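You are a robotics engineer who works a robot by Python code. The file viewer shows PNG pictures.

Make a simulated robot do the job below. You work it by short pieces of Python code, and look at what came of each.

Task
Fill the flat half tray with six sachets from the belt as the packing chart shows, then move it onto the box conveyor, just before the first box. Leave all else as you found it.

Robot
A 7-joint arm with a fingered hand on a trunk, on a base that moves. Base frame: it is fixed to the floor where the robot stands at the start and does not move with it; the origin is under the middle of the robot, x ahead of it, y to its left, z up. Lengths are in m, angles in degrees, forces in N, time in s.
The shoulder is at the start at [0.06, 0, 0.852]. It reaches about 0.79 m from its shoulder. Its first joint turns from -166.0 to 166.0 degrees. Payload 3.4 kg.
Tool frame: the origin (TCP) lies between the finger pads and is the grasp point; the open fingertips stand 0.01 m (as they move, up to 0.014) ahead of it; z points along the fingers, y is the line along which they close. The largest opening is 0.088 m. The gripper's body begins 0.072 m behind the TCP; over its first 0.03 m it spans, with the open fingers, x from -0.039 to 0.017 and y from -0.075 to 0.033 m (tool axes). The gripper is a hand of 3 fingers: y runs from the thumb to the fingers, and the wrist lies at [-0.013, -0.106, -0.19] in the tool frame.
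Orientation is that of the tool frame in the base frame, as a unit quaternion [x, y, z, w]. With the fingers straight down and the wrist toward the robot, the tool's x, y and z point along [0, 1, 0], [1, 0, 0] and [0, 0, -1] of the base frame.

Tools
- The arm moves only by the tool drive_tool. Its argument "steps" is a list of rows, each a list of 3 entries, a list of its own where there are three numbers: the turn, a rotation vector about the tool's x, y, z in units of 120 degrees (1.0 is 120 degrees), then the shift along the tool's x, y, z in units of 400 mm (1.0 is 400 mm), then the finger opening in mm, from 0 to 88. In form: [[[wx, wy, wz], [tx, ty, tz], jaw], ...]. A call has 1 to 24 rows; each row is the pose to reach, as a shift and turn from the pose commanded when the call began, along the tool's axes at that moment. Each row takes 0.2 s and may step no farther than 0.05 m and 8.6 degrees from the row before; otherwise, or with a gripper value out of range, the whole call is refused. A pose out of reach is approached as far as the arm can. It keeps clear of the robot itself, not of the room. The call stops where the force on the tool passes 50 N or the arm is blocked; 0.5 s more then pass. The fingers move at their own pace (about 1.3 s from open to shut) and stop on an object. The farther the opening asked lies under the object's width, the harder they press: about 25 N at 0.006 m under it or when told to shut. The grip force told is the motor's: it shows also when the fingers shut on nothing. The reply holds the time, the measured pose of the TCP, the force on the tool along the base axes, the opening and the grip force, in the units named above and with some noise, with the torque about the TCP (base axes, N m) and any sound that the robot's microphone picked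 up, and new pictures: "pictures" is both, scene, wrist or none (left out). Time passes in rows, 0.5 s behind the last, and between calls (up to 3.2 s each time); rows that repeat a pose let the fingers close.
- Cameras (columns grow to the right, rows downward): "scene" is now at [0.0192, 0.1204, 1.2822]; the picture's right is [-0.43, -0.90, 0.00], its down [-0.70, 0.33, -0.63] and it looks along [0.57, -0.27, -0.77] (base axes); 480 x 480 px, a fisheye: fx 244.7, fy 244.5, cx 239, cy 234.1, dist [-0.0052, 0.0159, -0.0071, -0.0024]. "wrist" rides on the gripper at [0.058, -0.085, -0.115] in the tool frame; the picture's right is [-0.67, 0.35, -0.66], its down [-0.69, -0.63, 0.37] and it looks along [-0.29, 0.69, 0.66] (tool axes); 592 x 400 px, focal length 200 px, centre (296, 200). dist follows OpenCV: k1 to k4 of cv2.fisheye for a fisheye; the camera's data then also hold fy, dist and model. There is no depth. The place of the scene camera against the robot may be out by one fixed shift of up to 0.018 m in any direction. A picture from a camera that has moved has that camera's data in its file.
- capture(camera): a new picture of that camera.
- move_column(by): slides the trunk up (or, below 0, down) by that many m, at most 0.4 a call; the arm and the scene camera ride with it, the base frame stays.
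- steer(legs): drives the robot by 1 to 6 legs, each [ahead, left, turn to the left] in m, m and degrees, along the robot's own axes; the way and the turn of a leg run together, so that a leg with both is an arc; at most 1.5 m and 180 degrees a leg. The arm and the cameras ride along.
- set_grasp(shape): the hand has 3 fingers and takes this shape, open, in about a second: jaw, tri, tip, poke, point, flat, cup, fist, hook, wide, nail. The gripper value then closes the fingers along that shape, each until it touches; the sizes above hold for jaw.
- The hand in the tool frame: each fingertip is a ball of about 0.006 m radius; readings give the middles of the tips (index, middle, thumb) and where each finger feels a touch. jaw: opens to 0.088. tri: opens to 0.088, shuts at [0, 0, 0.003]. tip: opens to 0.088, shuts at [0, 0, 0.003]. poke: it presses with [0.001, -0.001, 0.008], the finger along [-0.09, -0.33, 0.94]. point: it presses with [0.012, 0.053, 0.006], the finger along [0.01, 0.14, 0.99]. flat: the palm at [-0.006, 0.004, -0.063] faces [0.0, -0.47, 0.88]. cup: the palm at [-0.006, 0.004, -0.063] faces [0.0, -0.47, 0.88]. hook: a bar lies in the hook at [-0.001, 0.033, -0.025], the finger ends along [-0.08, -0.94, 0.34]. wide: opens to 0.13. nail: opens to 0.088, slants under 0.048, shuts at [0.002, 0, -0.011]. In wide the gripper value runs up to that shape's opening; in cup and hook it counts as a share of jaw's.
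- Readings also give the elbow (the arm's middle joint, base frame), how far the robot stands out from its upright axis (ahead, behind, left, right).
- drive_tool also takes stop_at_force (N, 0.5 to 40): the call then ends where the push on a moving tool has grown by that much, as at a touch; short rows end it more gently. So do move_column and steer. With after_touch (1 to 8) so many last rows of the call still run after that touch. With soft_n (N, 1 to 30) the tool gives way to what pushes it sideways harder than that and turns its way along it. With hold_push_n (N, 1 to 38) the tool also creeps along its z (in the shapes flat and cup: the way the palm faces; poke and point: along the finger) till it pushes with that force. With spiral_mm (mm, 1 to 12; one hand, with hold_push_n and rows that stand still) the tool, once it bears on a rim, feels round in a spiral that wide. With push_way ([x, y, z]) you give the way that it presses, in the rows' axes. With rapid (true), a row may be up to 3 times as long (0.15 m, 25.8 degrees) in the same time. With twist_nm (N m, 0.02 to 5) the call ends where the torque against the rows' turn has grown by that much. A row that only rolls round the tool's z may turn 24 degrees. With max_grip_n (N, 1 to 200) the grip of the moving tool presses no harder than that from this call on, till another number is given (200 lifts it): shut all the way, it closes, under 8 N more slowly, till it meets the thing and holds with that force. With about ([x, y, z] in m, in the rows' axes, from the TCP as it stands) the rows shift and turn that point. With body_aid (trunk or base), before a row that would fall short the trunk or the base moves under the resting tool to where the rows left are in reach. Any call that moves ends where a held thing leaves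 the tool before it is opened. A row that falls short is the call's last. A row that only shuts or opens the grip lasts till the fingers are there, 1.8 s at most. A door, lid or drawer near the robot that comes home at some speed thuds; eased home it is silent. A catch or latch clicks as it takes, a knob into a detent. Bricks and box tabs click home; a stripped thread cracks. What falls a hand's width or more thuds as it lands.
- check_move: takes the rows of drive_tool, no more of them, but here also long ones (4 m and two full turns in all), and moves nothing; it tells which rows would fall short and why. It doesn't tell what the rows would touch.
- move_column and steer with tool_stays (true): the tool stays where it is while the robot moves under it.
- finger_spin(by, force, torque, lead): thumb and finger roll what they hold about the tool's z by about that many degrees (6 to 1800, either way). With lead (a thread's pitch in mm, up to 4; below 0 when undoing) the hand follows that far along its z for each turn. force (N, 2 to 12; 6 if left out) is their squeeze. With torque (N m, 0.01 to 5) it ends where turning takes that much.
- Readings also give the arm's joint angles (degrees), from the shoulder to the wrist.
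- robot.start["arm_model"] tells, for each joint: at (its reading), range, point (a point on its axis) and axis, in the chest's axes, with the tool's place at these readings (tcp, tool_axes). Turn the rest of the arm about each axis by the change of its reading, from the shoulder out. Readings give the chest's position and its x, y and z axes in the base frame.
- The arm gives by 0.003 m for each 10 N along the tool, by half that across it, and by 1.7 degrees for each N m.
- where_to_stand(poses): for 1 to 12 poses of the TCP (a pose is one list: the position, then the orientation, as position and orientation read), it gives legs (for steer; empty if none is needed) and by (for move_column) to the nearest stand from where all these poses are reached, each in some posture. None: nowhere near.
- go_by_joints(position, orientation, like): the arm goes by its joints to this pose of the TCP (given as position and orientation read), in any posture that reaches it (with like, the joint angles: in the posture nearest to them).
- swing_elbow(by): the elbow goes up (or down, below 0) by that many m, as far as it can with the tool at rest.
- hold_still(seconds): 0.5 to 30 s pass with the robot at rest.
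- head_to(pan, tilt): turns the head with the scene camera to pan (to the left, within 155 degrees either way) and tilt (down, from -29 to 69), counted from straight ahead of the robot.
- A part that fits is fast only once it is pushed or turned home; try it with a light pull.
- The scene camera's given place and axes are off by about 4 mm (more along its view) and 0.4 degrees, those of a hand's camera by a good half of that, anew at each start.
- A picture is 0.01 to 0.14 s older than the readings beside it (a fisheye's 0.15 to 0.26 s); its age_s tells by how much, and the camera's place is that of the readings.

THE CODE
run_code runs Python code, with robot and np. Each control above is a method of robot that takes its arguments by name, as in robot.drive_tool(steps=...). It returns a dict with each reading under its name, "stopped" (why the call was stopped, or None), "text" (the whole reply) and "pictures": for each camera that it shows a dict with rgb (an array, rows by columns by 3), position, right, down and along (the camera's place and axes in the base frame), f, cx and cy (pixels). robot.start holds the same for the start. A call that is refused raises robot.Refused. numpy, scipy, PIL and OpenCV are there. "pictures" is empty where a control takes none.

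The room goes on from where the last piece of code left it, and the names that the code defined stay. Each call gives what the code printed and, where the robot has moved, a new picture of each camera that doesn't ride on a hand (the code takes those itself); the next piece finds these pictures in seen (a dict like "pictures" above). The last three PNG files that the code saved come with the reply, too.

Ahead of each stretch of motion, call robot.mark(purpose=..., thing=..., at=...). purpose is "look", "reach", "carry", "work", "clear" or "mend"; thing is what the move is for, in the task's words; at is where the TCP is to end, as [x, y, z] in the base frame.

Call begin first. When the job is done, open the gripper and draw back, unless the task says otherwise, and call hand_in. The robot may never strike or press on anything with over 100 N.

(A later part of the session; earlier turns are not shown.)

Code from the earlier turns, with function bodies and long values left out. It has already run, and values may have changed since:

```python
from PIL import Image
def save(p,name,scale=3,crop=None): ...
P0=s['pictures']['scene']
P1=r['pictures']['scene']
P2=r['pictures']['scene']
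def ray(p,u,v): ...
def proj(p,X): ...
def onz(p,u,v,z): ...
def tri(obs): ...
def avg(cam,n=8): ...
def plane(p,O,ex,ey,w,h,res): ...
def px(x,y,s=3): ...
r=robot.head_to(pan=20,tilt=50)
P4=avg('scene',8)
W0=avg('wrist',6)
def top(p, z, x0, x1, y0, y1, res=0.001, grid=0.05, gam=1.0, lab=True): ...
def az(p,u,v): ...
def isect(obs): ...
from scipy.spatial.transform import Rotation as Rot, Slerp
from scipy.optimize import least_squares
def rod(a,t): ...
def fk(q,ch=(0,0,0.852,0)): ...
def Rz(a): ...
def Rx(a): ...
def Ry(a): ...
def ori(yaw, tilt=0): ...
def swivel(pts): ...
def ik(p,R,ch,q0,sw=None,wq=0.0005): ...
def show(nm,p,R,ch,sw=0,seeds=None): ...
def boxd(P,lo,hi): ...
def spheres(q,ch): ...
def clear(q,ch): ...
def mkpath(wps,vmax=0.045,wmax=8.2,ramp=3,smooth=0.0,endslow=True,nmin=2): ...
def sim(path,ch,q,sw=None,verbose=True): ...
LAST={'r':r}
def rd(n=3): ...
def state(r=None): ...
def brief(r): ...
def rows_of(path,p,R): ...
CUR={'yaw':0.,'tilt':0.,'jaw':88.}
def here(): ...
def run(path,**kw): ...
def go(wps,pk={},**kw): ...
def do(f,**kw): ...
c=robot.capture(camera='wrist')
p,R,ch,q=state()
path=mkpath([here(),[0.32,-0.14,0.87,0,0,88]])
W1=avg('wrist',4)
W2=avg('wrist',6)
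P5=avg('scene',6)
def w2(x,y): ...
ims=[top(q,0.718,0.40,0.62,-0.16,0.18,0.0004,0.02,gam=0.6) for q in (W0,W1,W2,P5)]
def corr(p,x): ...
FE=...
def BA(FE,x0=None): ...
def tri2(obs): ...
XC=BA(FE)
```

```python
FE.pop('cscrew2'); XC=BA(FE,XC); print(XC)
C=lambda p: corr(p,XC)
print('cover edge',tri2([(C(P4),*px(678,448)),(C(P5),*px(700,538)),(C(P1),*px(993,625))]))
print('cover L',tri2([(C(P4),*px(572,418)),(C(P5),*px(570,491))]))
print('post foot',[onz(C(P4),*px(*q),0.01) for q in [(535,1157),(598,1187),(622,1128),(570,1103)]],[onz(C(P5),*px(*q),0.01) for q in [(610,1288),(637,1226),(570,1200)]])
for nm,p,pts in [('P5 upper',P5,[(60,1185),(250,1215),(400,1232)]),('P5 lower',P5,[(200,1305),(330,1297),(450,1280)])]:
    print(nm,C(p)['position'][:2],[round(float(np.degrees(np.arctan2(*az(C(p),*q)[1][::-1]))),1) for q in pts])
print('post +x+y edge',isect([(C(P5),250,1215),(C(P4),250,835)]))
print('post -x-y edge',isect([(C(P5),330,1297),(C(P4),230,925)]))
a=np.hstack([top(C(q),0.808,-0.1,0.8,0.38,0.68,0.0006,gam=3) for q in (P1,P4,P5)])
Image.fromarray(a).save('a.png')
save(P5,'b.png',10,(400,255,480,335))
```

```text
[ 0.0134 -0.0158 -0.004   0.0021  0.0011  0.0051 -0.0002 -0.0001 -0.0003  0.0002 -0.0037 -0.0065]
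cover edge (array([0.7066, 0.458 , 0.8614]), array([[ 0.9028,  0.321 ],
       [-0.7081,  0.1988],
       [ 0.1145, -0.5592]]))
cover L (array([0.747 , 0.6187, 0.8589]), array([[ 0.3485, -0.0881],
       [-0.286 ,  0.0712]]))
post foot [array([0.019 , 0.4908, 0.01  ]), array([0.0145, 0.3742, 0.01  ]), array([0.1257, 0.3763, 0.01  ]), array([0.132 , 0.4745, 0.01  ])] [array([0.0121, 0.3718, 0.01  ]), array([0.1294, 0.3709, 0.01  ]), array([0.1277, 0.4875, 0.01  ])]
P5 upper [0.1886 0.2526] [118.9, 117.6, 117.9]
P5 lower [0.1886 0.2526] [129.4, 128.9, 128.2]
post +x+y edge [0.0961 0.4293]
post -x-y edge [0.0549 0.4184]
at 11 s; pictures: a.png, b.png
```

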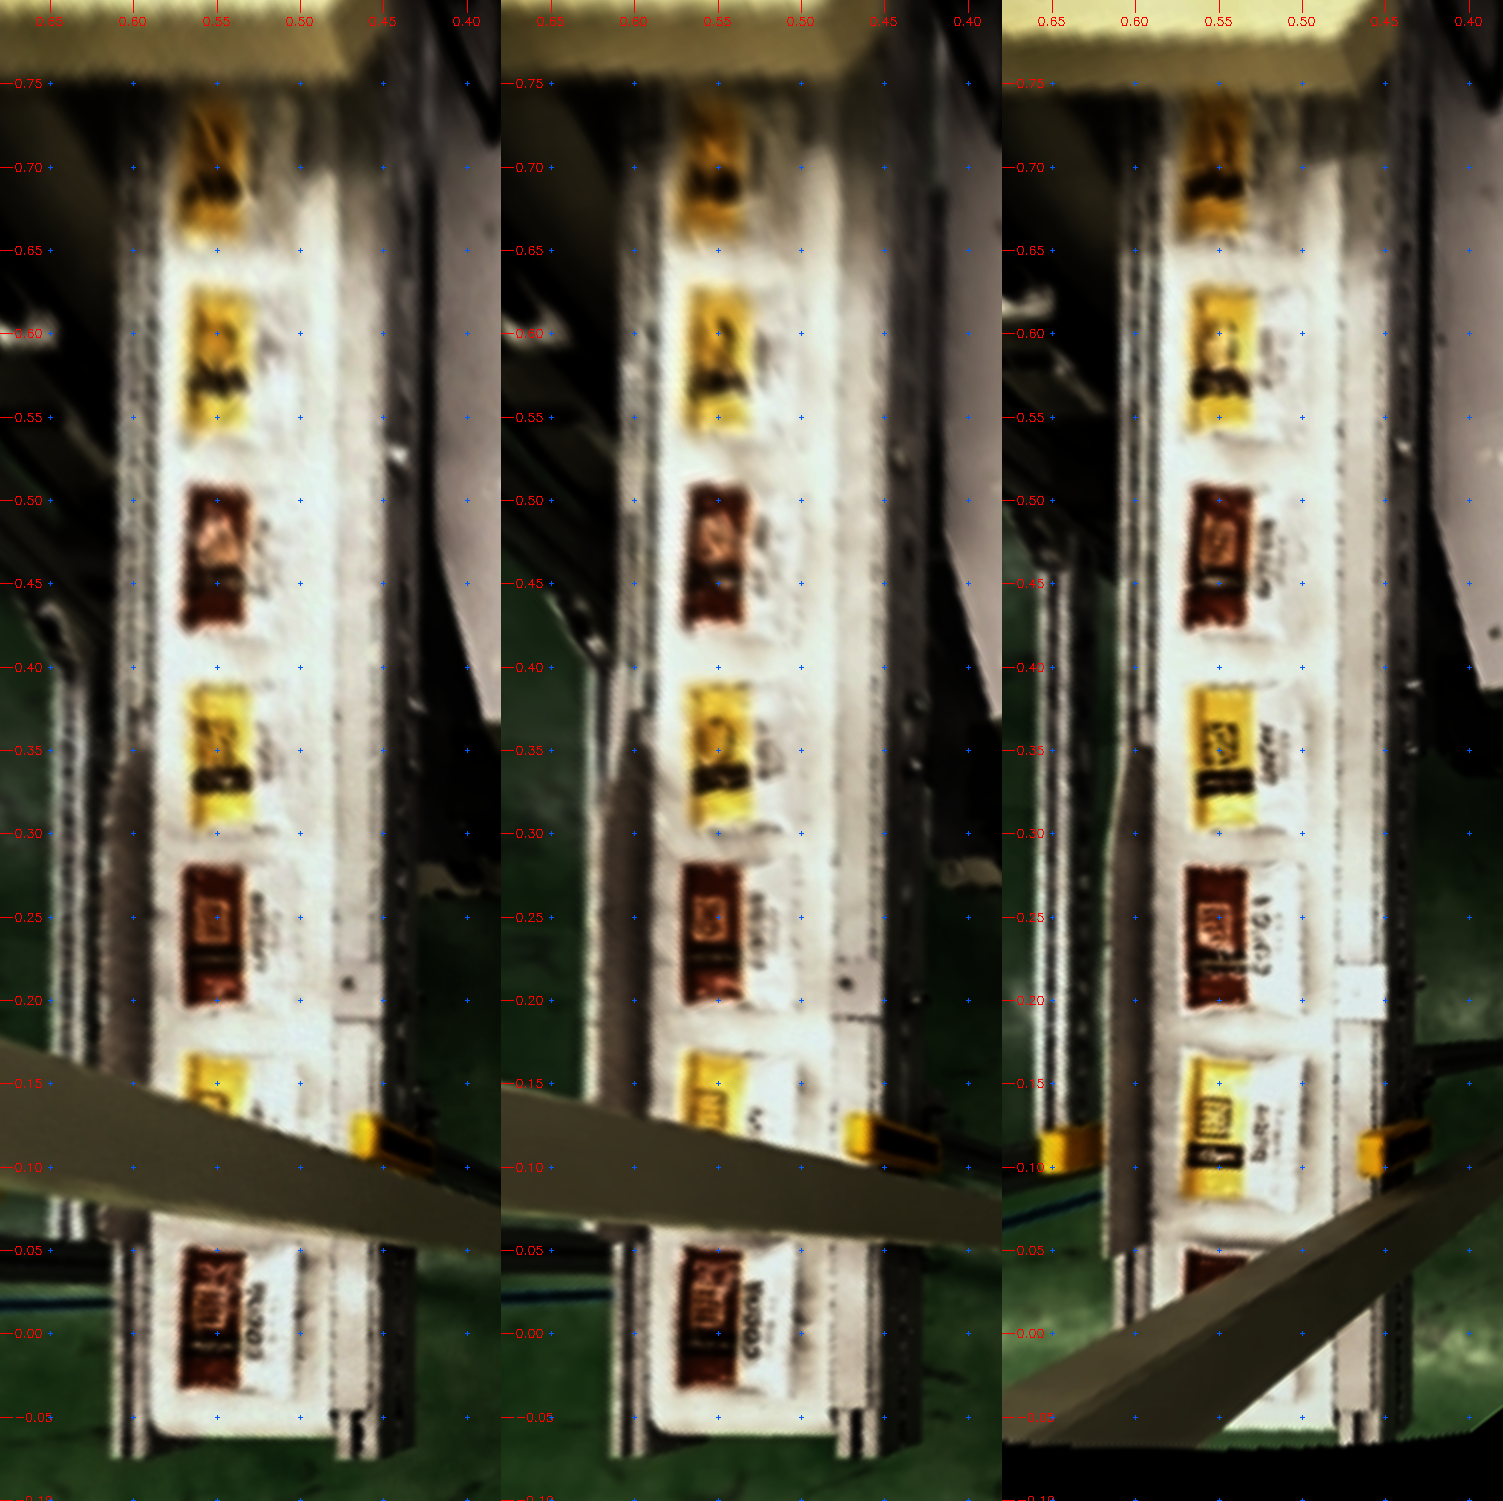

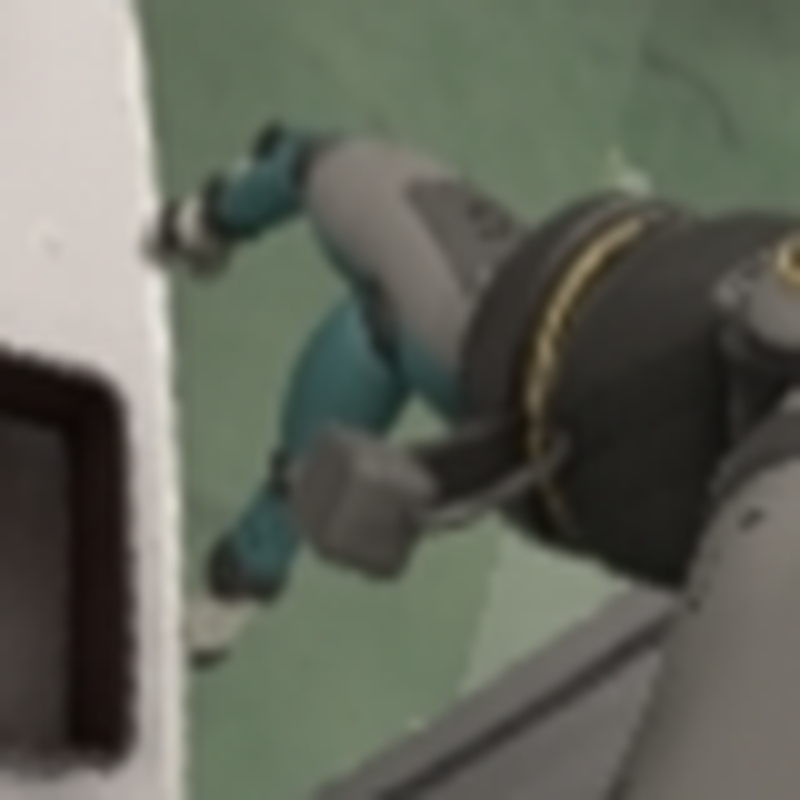

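```python
OBS={'post':([0.048,0.403,0],[0.098,0.453,2]),'postbox':([0.045,0.37,1.15],[0.10,0.41,1.27]),'sensor':([0.098,0.43,0.7],[0.135,0.465,0.85]),
     'cover':([0.69,0.43,0.83],[0.98,0.75,0.87]),'coverblock':([0.62,0.63,0.6],[0.9,0.8,0.96]),'belt':([-0.08,0.45,0.7],[2,0.615,0.80]),'guide':([0.05,0.587,0.79],[0.36,0.6,0.835]),
     'table':([0.408,-0.137,0.6],[2,0.44,0.75]),'rail':([0.358,0.108,0.7],[2,0.14,0.775]),'bolt':([0.42,0.115,0.7],[0.44,0.133,0.794]),'box':([0.655,-0.06,0.7],[0.92,0.36,0.815]),
     'fpost':([0.44,-0.34,0],[0.53,-0.26,2]),'fence':([0.05,-0.36,0],[2,-0.29,2]),'curtain':([0.05,-0.31,0.6],[0.13,-0.25,1.6]),'lug':([0.245,0.293,0.68],[0.28,0.32,0.77])}
robot.mark(purpose='reach',thing='butter sachet on the belt',at=[0.585,0.553,0.805])
r=do(robot.set_grasp,shape='wide'); print(r['fingertips']); CUR['jaw']=130
r=do(robot.move_column,by=0.07)
W3=avg('wrist',6)
p,R,ch,q=state()
path=mkpath([here(),[0.535,0.25,0,0,0,112][:2]+[0.94,0,0,112],[0.575,0.50,0.89,0,0,102]])
sim(path,ch,q)
r=run(path); print(r['fingertips'])
W4=avg('wrist',6)
save(W3,'a.png',2); save(W4,'b.png',2)
```

```text
t 12.3 pos [0.4716, -0.0606, 0.87] q [0.707, 0.707, 0.001, 0.001] F [0.0, 0.1, -0.1] w 0.1267 gf 0.0 stopped None
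   joints [39.6, -28.3, -3.8, 131.7, 29.3, 51.9, -56.7] elbow [0.1373, 0.1405, 1.0963] chest [0.1515, 0.0794, 0.8509] base [0.1509, 0.0818, -0.3]
[[0.005, 0.0702, -0.0109], [-0.0084, 0.0703, -0.0096], [-0.0002, -0.0705, -0.0118]]
t 13.7 pos [0.4718, -0.06, 0.9388] q [0.707, 0.707, 0.001, 0.001] F [0.9, 0.6, -0.4] w 0.1299 gf 0.1 stopped None
   joints [39.7, -28.3, -3.8, 131.7, 29.3, 51.9, -56.8] elbow [0.1383, 0.1378, 1.1645] chest [0.1505, 0.0795, 0.9214] base [0.1509, 0.0818, -0.3]
 rows 15 bad 0 qend [ 82. -63.  95.  70.  44.  62.  32.] qmin [ 37. -63.  -1.  70.  29.  48. -54.] qmax [ 82. -30.  95. 137.  44.  62.  32.] maxstep [ 6.  5.  9. 10.  2.  3.  8.]
  near: {'postbox': (0.053, 'elbow')}
t 16.2 pos [0.4936, 0.036, 0.939] q [0.707, 0.707, 0.001, 0.001] F [0.1, -0.2, 0.3] w 0.1216 gf 0.0 stopped None
   joints [31.3, -37.1, 9.3, 136.9, 25.8, 47.3, -34.2] elbow [0.1058, 0.1516, 1.1494] chest [0.1512, 0.0809, 0.9232] base [0.1509, 0.0818, -0.3]
   >> out of reach, approached as far as the arm can: row 4 (row 4: the arm would meet the robot's body; short by 0.032 m and 0.0 degrees)
   >> joints allow a turn about the tool's z of: [0.0, -160.0]
[[0.0045, 0.0664, -0.0086], [-0.0097, 0.0672, -0.0081], [0.0002, -0.0668, -0.0096]]
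at 16 s; pictures: scene, a.png, b.png
```

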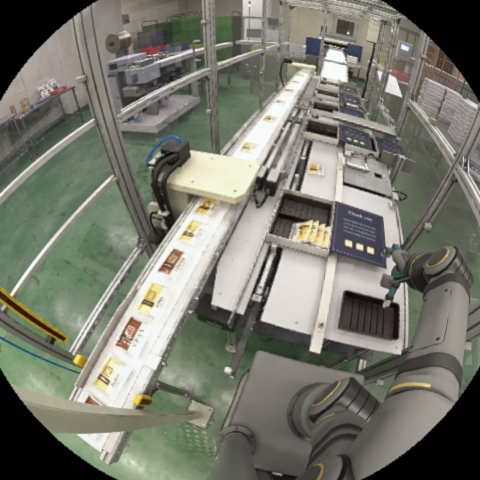

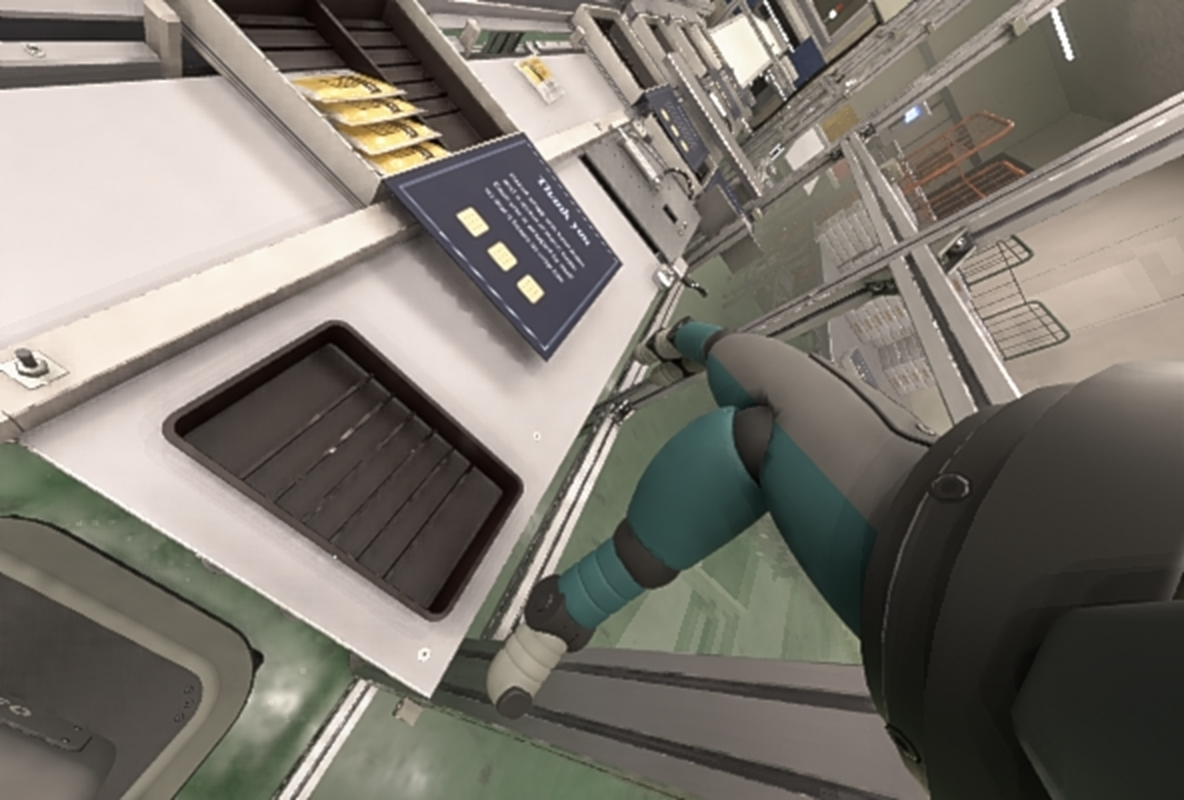

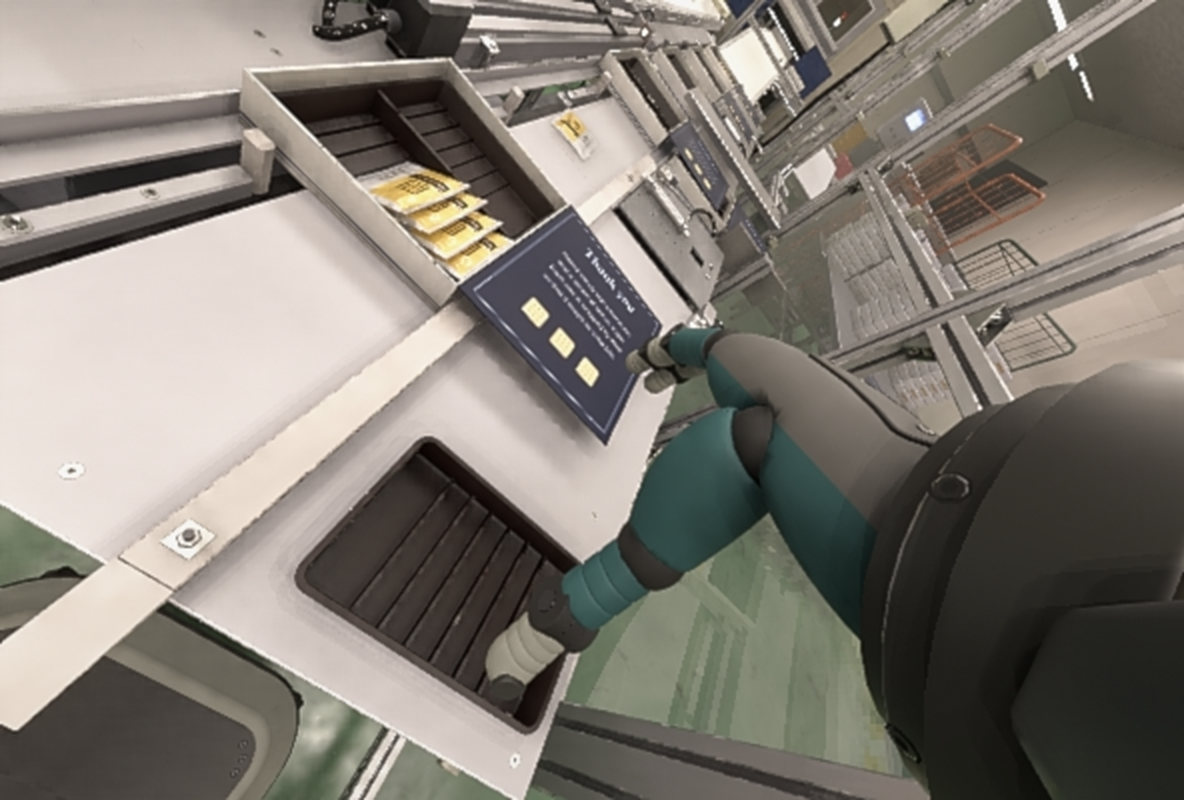

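```python
def chk(path):
    p,R,ch,q=state(); c=robot.check_move(steps=rows_of(path,p,R)); print('check:',c['text']); return c
CUR['jaw']=121
p,R,ch,q=state()
path=mkpath([here(),[0.60,0.13,0.94,0,0,114],[0.63,0.30,0.93,0,0,108],[0.58,0.50,0.89,0,0,102]])
sim(path,ch,q); sim(path,ch,q,sw=0)
c=chk(path); print({k:v for k,v in c.items() if k not in('text','pictures')})
```

```text
rows 14 bad 0 qend [-28.  42.  48.  70. -68.  73.  82.] qmin [-28. -35.  12.  70. -68.  37. -33.] qmax [ 45.  42.  64. 135.  26.  73.  82.] maxstep [14. 11. 13.  6. 23.  7. 23.]
  near: {}
 rows 14 bad 0 qend [-57.  34.  -0.  70. -36.  60.  71.] qmin [-57. -34.  -0.  70. -36.  37. -24.] qmax [ 19.  34.  15. 135.  16.  60.  71.] maxstep [11.  8.  5.  6.  8.  3. 12.]
  near: {}
check: every row is in reach
fingertips at the last pose, as now bent (base frame): [[0.647, 0.507, 0.897], [0.648, 0.493, 0.897], [0.514, 0.502, 0.899]]
{'stopped': None, 'every row is in reach': '', 'fingertips at the last pose, as now bent (base frame)': [[0.647, 0.507, 0.897], [0.648, 0.493, 0.897], [0.514, 0.502, 0.899]]}
at 16 s; pictures: scene
```

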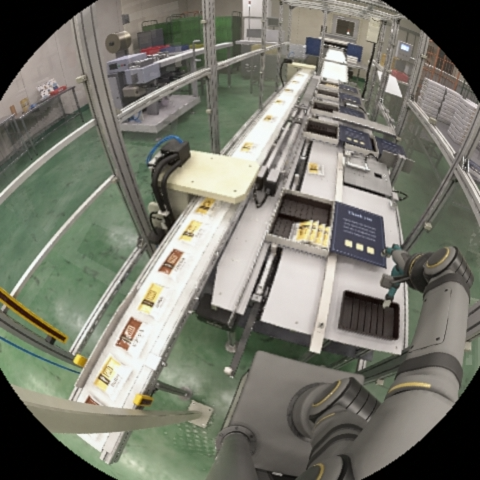

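```python
path=mkpath([here(),[0.62,0.10,0.94,0,0,114],[0.65,0.30,0.93,0,0,108],[0.58,0.50,0.89,0,0,102]])
sim(path,ch,q); c=chk(path)
if 'every row is in reach' in c['text']:
    r=run(path); print(r['fingertips'])
    W5=avg('wrist',6); save(W5,'a.png',2.5)
```

```text
rows 15 bad 0 qend [-32.  40.  41.  70. -63.  70.  81.] qmin [-32. -34.  11.  70. -63.  36. -33.] qmax [ 35.  40.  48. 135.  26.  70.  81.] maxstep [10.  8.  8.  7. 14.  5. 16.]
  near: {}
check: every row is in reach
fingertips at the last pose, as now bent (base frame): [[0.647, 0.507, 0.897], [0.648, 0.493, 0.897], [0.514, 0.502, 0.899]]
t 20.2 pos [0.5806, 0.5013, 0.8906] q [0.708, 0.707, -0.004, -0.001] F [-0.2, 0.5, -0.2] w 0.1012 gf 0.1 stopped None
   joints [-30.1, 41.8, 45.6, 68.3, -65.6, 72.5, 81.1] elbow [0.3644, 0.1978, 1.1005] chest [0.1524, 0.0816, 0.9224] base [0.1509, 0.0818, -0.3]
   >> joints allow a turn about the tool's z of: [30.0, -120.0]
[[0.0045, 0.0567, -0.0024], [-0.0089, 0.0571, -0.0006], [0.0004, -0.0569, -0.0022]]
at 20 s; pictures: scene, a.png
```

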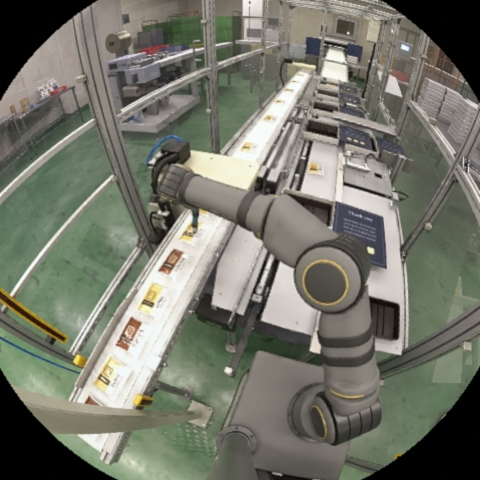

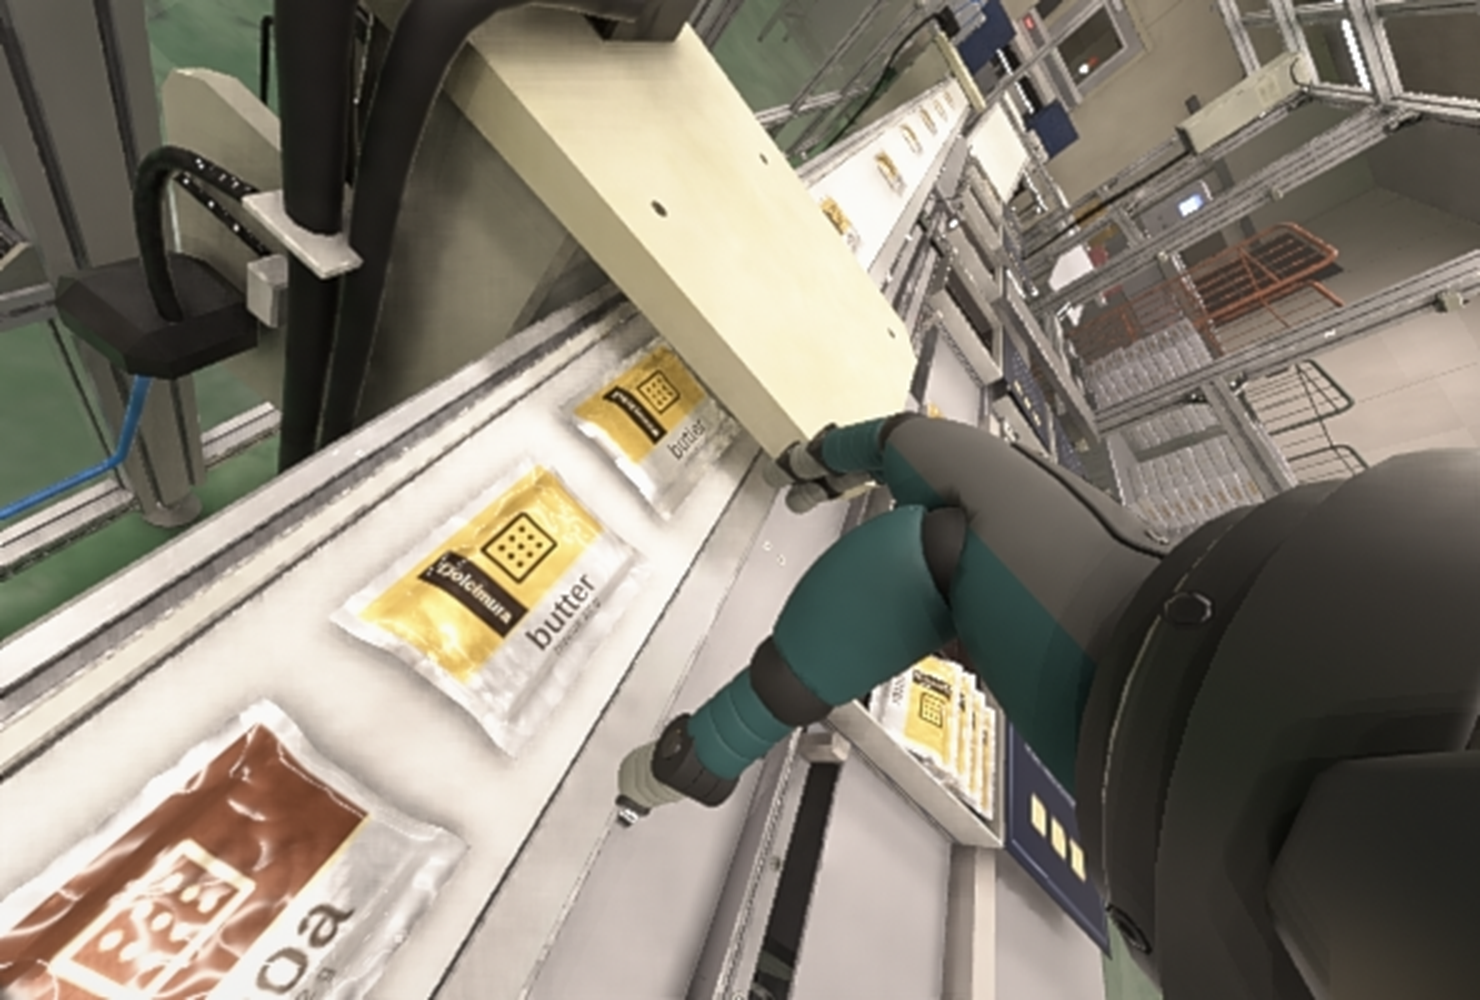

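```python
def w25(x,y): return px(x,y,2.5)
P6=avg('scene',4)
print('logo',tri2([(C(W5),*w25(519,547)),(C(P5),*px(569,631)),(C(P1),*px(870,669))]))
print('band',tri2([(C(W5),*w25(473,592)),(C(P5),*px(553,654)),(C(P1),*px(852,680)),(C(P4),*px(555,543))]))
Image.fromarray(top(C(W5),0.806,0.42,0.76,0.44,0.63,0.00025,0.01,gam=2)).save('a.png')
save(W5,'b.png',7,(110,160,290,320))
```

```text
logo (array([0.5929, 0.5483, 0.8082]), array([[ 1.3421, -0.4387],
       [-1.3007,  1.8677],
       [-1.035 ,  0.028 ]]))
band (array([0.568 , 0.5496, 0.8066]), array([[ 0.0891, -0.0984],
       [-0.482 ,  0.6006],
       [ 0.1872, -0.1638],
       [ 0.3792, -0.1556]]))
at 20 s; pictures: a.png, b.png
```

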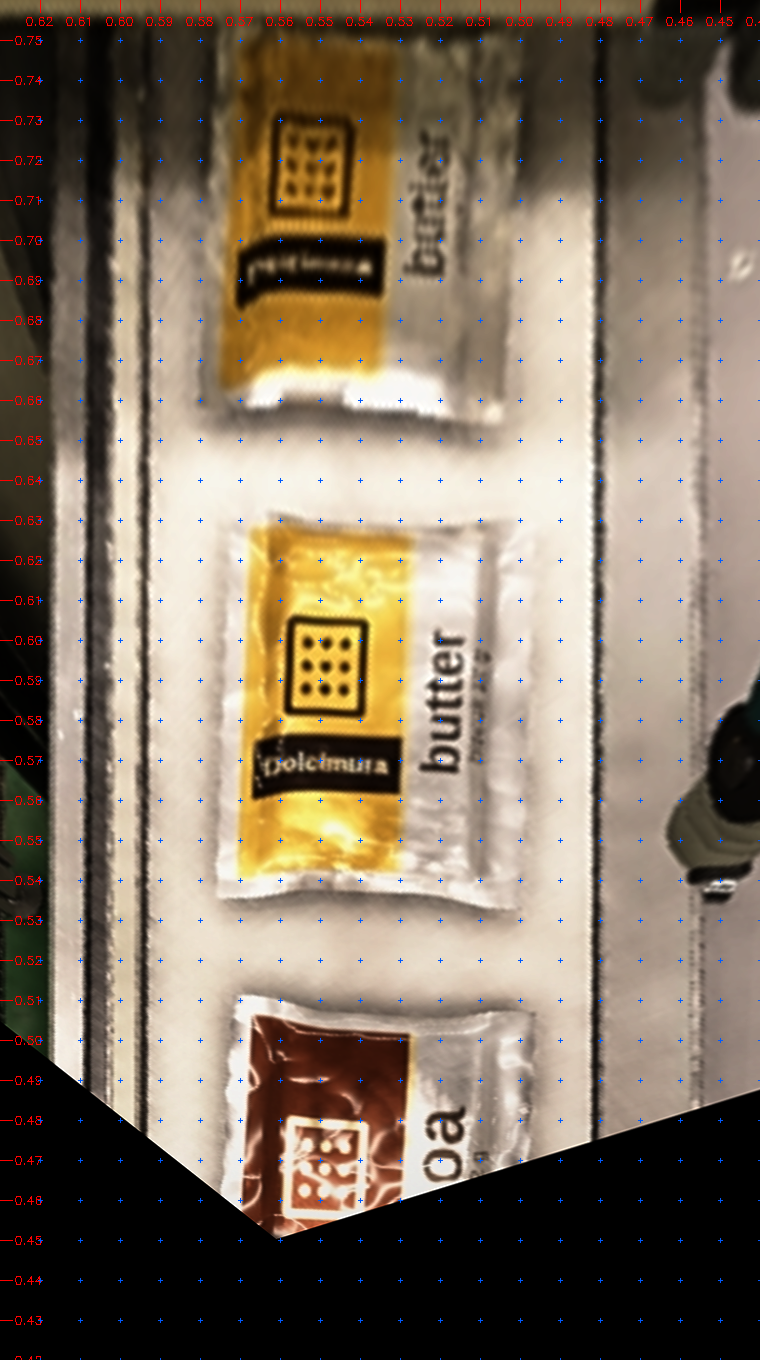

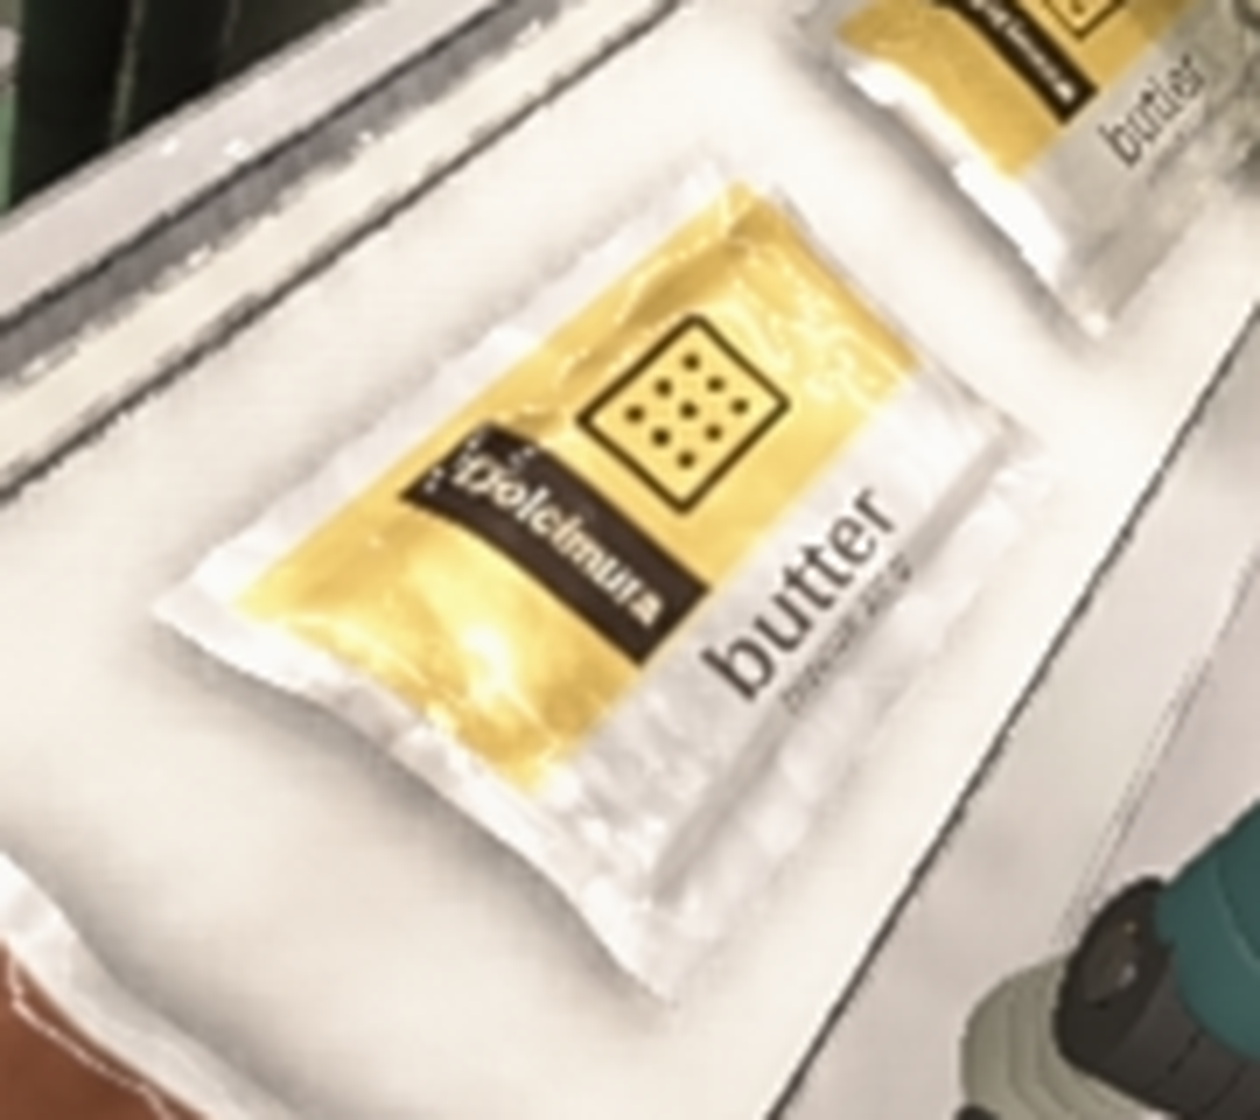

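```python
r=go([[0.584,0.553,0.84,0,0,104]]); print(r['fingertips'])
W6=avg('wrist',6); save(W6,'a.png',2.5)
Image.fromarray(np.hstack([top(C(q),0.806,0.49,0.70,0.46,0.63,0.00025,0.01,gam=2) for q in (W5,W6)])).save('b.png')
```

```text
t 21.6 pos [0.5839, 0.5534, 0.8385] q [0.708, 0.707, 0.002, -0.003] F [0.5, -0.5, -0.2] w 0.1031 gf 0.0 stopped None
   joints [-40.9, 55.0, 41.0, 53.8, -70.1, 72.4, 82.4] elbow [0.3715, 0.2448, 1.0521] chest [0.1524, 0.0817, 0.9224] base [0.1509, 0.0818, -0.3]
   >> joints allow a turn about the tool's z of: [20.0, -110.0]
[[0.0055, 0.0577, -0.0026], [-0.0093, 0.0577, -0.0007], [0.0004, -0.0569, -0.0022]]
at 22 s; pictures: scene, a.png, b.png
```

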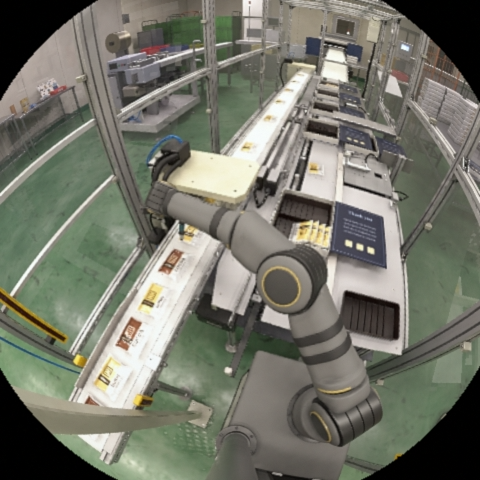

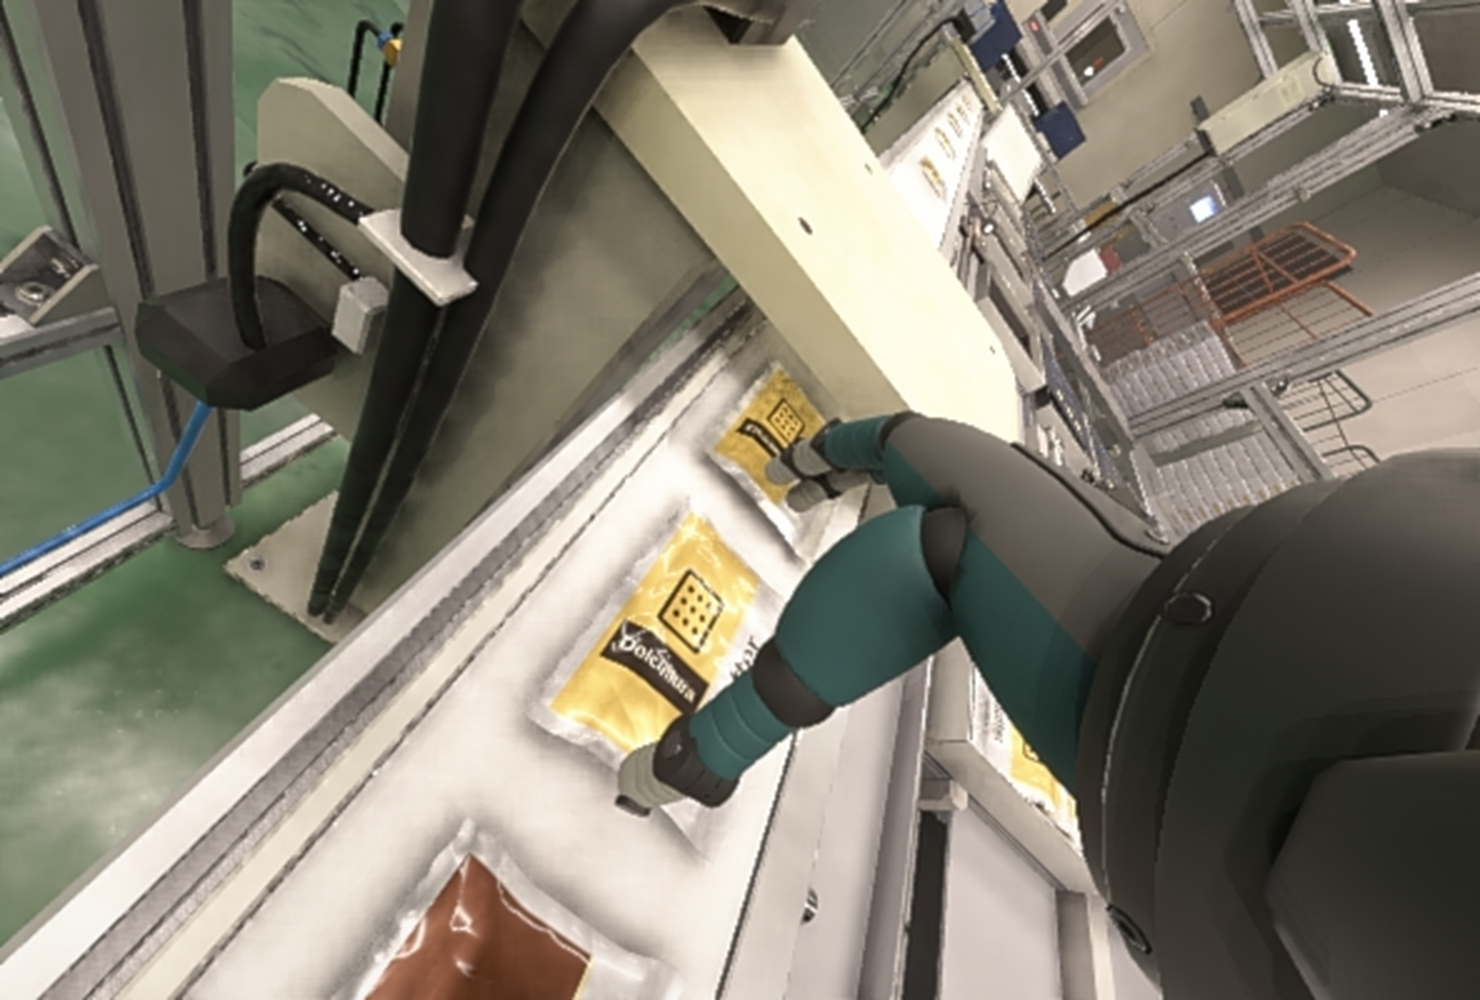

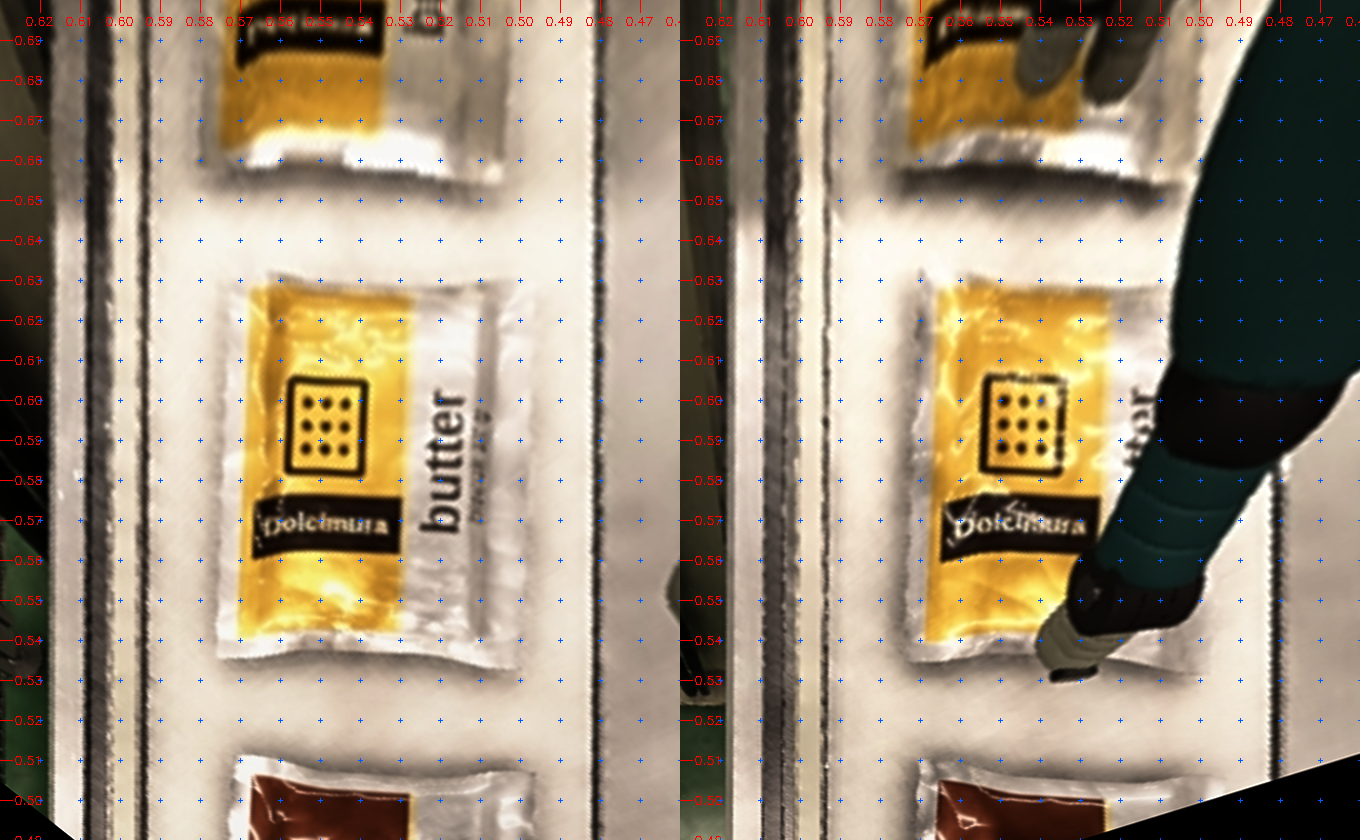

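```python
def untop(p,z,x1,y1,res,u,v):
    return tuple(proj(p,np.array([x1-v*res,y1-u*res,z])))
def ft(q,u,v): return (q,*untop(C(q),0.806,0.70,0.63,0.00025,u,v))
FE2={
'logo':[ft(W5,326,426),ft(W6,341.5,425)],
'dotTL':[ft(W5,308,403),ft(W6,323,402)],
'dotBR':[ft(W5,344.5,450),ft(W6,360,449)],
'bandBL':[ft(W5,252,558),ft(W6,261,561)],
'yBL':[ft(W5,238,636),ft(W6,245,641)],
'cornBL':[ft(W5,219,656),ft(W6,229,662)],
'cocoaTL':[ft(W5,252,776),ft(W6,259,781)],
'cocoaTR':[ft(W5,411,794),ft(W6,426,801)],
'covscrew':[(W5,*w25(659,208)),(W6,*w25(805,226)),(P5,*px(570,491)),(P4,*px(572,418))],
'covscrew2':[(W5,*w25(764,159)),(W6,*w25(868,168)),(P5,*px(631,426))],
'covscrew3':[(W5,*w25(891,333)),(W6,*w25(993,350)),(P5,*px(751,446))],
'clip':[(W5,*w25(325,277)),(W6,*w25(439,304))],
}
FE['screw']+=[(W3,*w2(423.5,653.5)),(W4,*w2(515,760))]
FE['screw2']+=[(W3,*w2(537,436)),(W4,*w2(594.5,515.5))]
FE['lidNR']+=[(W3,*w2(547,360)),(W4,*w2(607,444))]
FE['y1']+=[(W3,*w2(472,222)),(W4,*w2(536,313))]
FE['y2']+=[(W3,*w2(502,256)),(W4,*w2(562,343))]
FE['y3']+=[(W3,*w2(531,289)),(W4,*w2(587,371))]
FE['screw3']=[(W4,*w2(71,470)),(P5,*px(909,941)),(P0,*px(445,797))]
FE['railL']=FE['railL'][1:]
FE.update(FE2)
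XC=BA(FE,XC); print(XC)
for k,ob in FE.items():
    X,e=tri2([(corr(p,XC),u,v) for p,u,v in ob]); print(k,X,np.round(np.linalg.norm(e,axis=1),1))
for z,nm in ((0.751,'a.png'),(0.777,'b.png')):
    ims=[top(C(q),z,0.41,0.59,-0.13,0.10,0.0003,0.01,gam=0.55) for q in (W1,W2,W3,W4)]
    Image.fromarray(np.vstack([np.hstack(ims[:2]),np.hstack(ims[2:])])).save(nm)
```

```text
[ 0.0097 -0.0126 -0.0039  0.0026  0.0013  0.005  -0.001  -0.0002  0.0003 -0.001  -0.0099 -0.0068]
screw [ 0.4239 -0.115   0.7469] [0.6 0.1 0.5 0.4 0.6 0.4 0.8 0.6]
screw2 [ 0.6126 -0.0979  0.7467] [0.3 0.4 0.2 1.3 0.5 0.4]
corner [ 0.4064 -0.1346  0.7443] [1.7 0.8 0.8 1.  1.2 1.6 1.2]
lidNR [ 0.6571 -0.053   0.7845] [0.2 0.6 0.3 0.2 0.3 0.9 0.4 0.5 0.8]
lidFR [ 0.8923 -0.0546  0.7842] [1.  1.  0.7 1.1 1.3 1.1 0.5]
y1 [0.7083 0.0829 0.7905] [0.2 0.1 0.4 0.4 0.8 0.3 0.4 0.7 0.6 1. ]
y2 [0.7073 0.0437 0.7895] [0.3 0.3 0.5 0.2 0.3 0.3 0.2 0.5 0.6 0.3]
y3 [0.7086 0.004  0.7866] [0.3 0.1 0.5 0.2 0.4 0.6 0.4 0.1 0.3 0.3]
railL [0.3563 0.1406 0.774 ] [0.3 0.4 0.4 0.8]
railR [0.3573 0.1121 0.7709] [0.8 0.8 0.2 0.1 0.8]
bolt [0.4276 0.1262 0.7898] [1.3 0.6 0.5]
foot2 [0.4811 0.0448 0.0186] [0.6 0.2 0.7 0.6 0.5]
foot3 [ 0.4807 -0.1112  0.019 ] [0.7 0.3 0.9 0.4 0.5]
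cocoa2 [0.2338 0.5522 0.8113] [1.  0.3 0.4 0.3]
cocoa3 [0.4593 0.5513 0.8117] [0.9 0.3 0.4 0.3]
lug [0.2572 0.3099 0.7646] [1.  0.4 0.4 0.8]
cscrew1 [0.7452 0.4707 0.8582] [0.7 0.5 0.1]
screw3 [0.4308 0.1859 0.7479] [0.5 0.6 0.4]
logo [0.5876 0.55   0.8139] [0.6 0.5]
dotTL [0.5931 0.5543 0.8137] [0.7 0.5]
dotBR [0.582  0.5456 0.8139] [0.6 0.4]
bandBL [0.5571 0.5678 0.8108] [0.8 0.6]
yBL [0.5383 0.5712 0.8096] [1.2 0.7]
cornBL [0.5328 0.5756 0.8119] [1.6 1. ]
cocoaTL [0.5043 0.5678 0.8101] [1.2 0.8]
cocoaTR [0.4998 0.5297 0.8137] [1.5 1.2]
covscrew [0.7322 0.6145 0.8697] [0.9 0.2 0.6 1. ]
covscrew2 [0.8814 0.6137 0.8696] [0.6 0.2 0.6]
covscrew3 [0.8781 0.4649 0.8699] [0.4 0.1 0.4]
clip [0.6562 0.6983 0.7533] [0.6 0.4]
at 22 s; pictures: a.png, b.png
```

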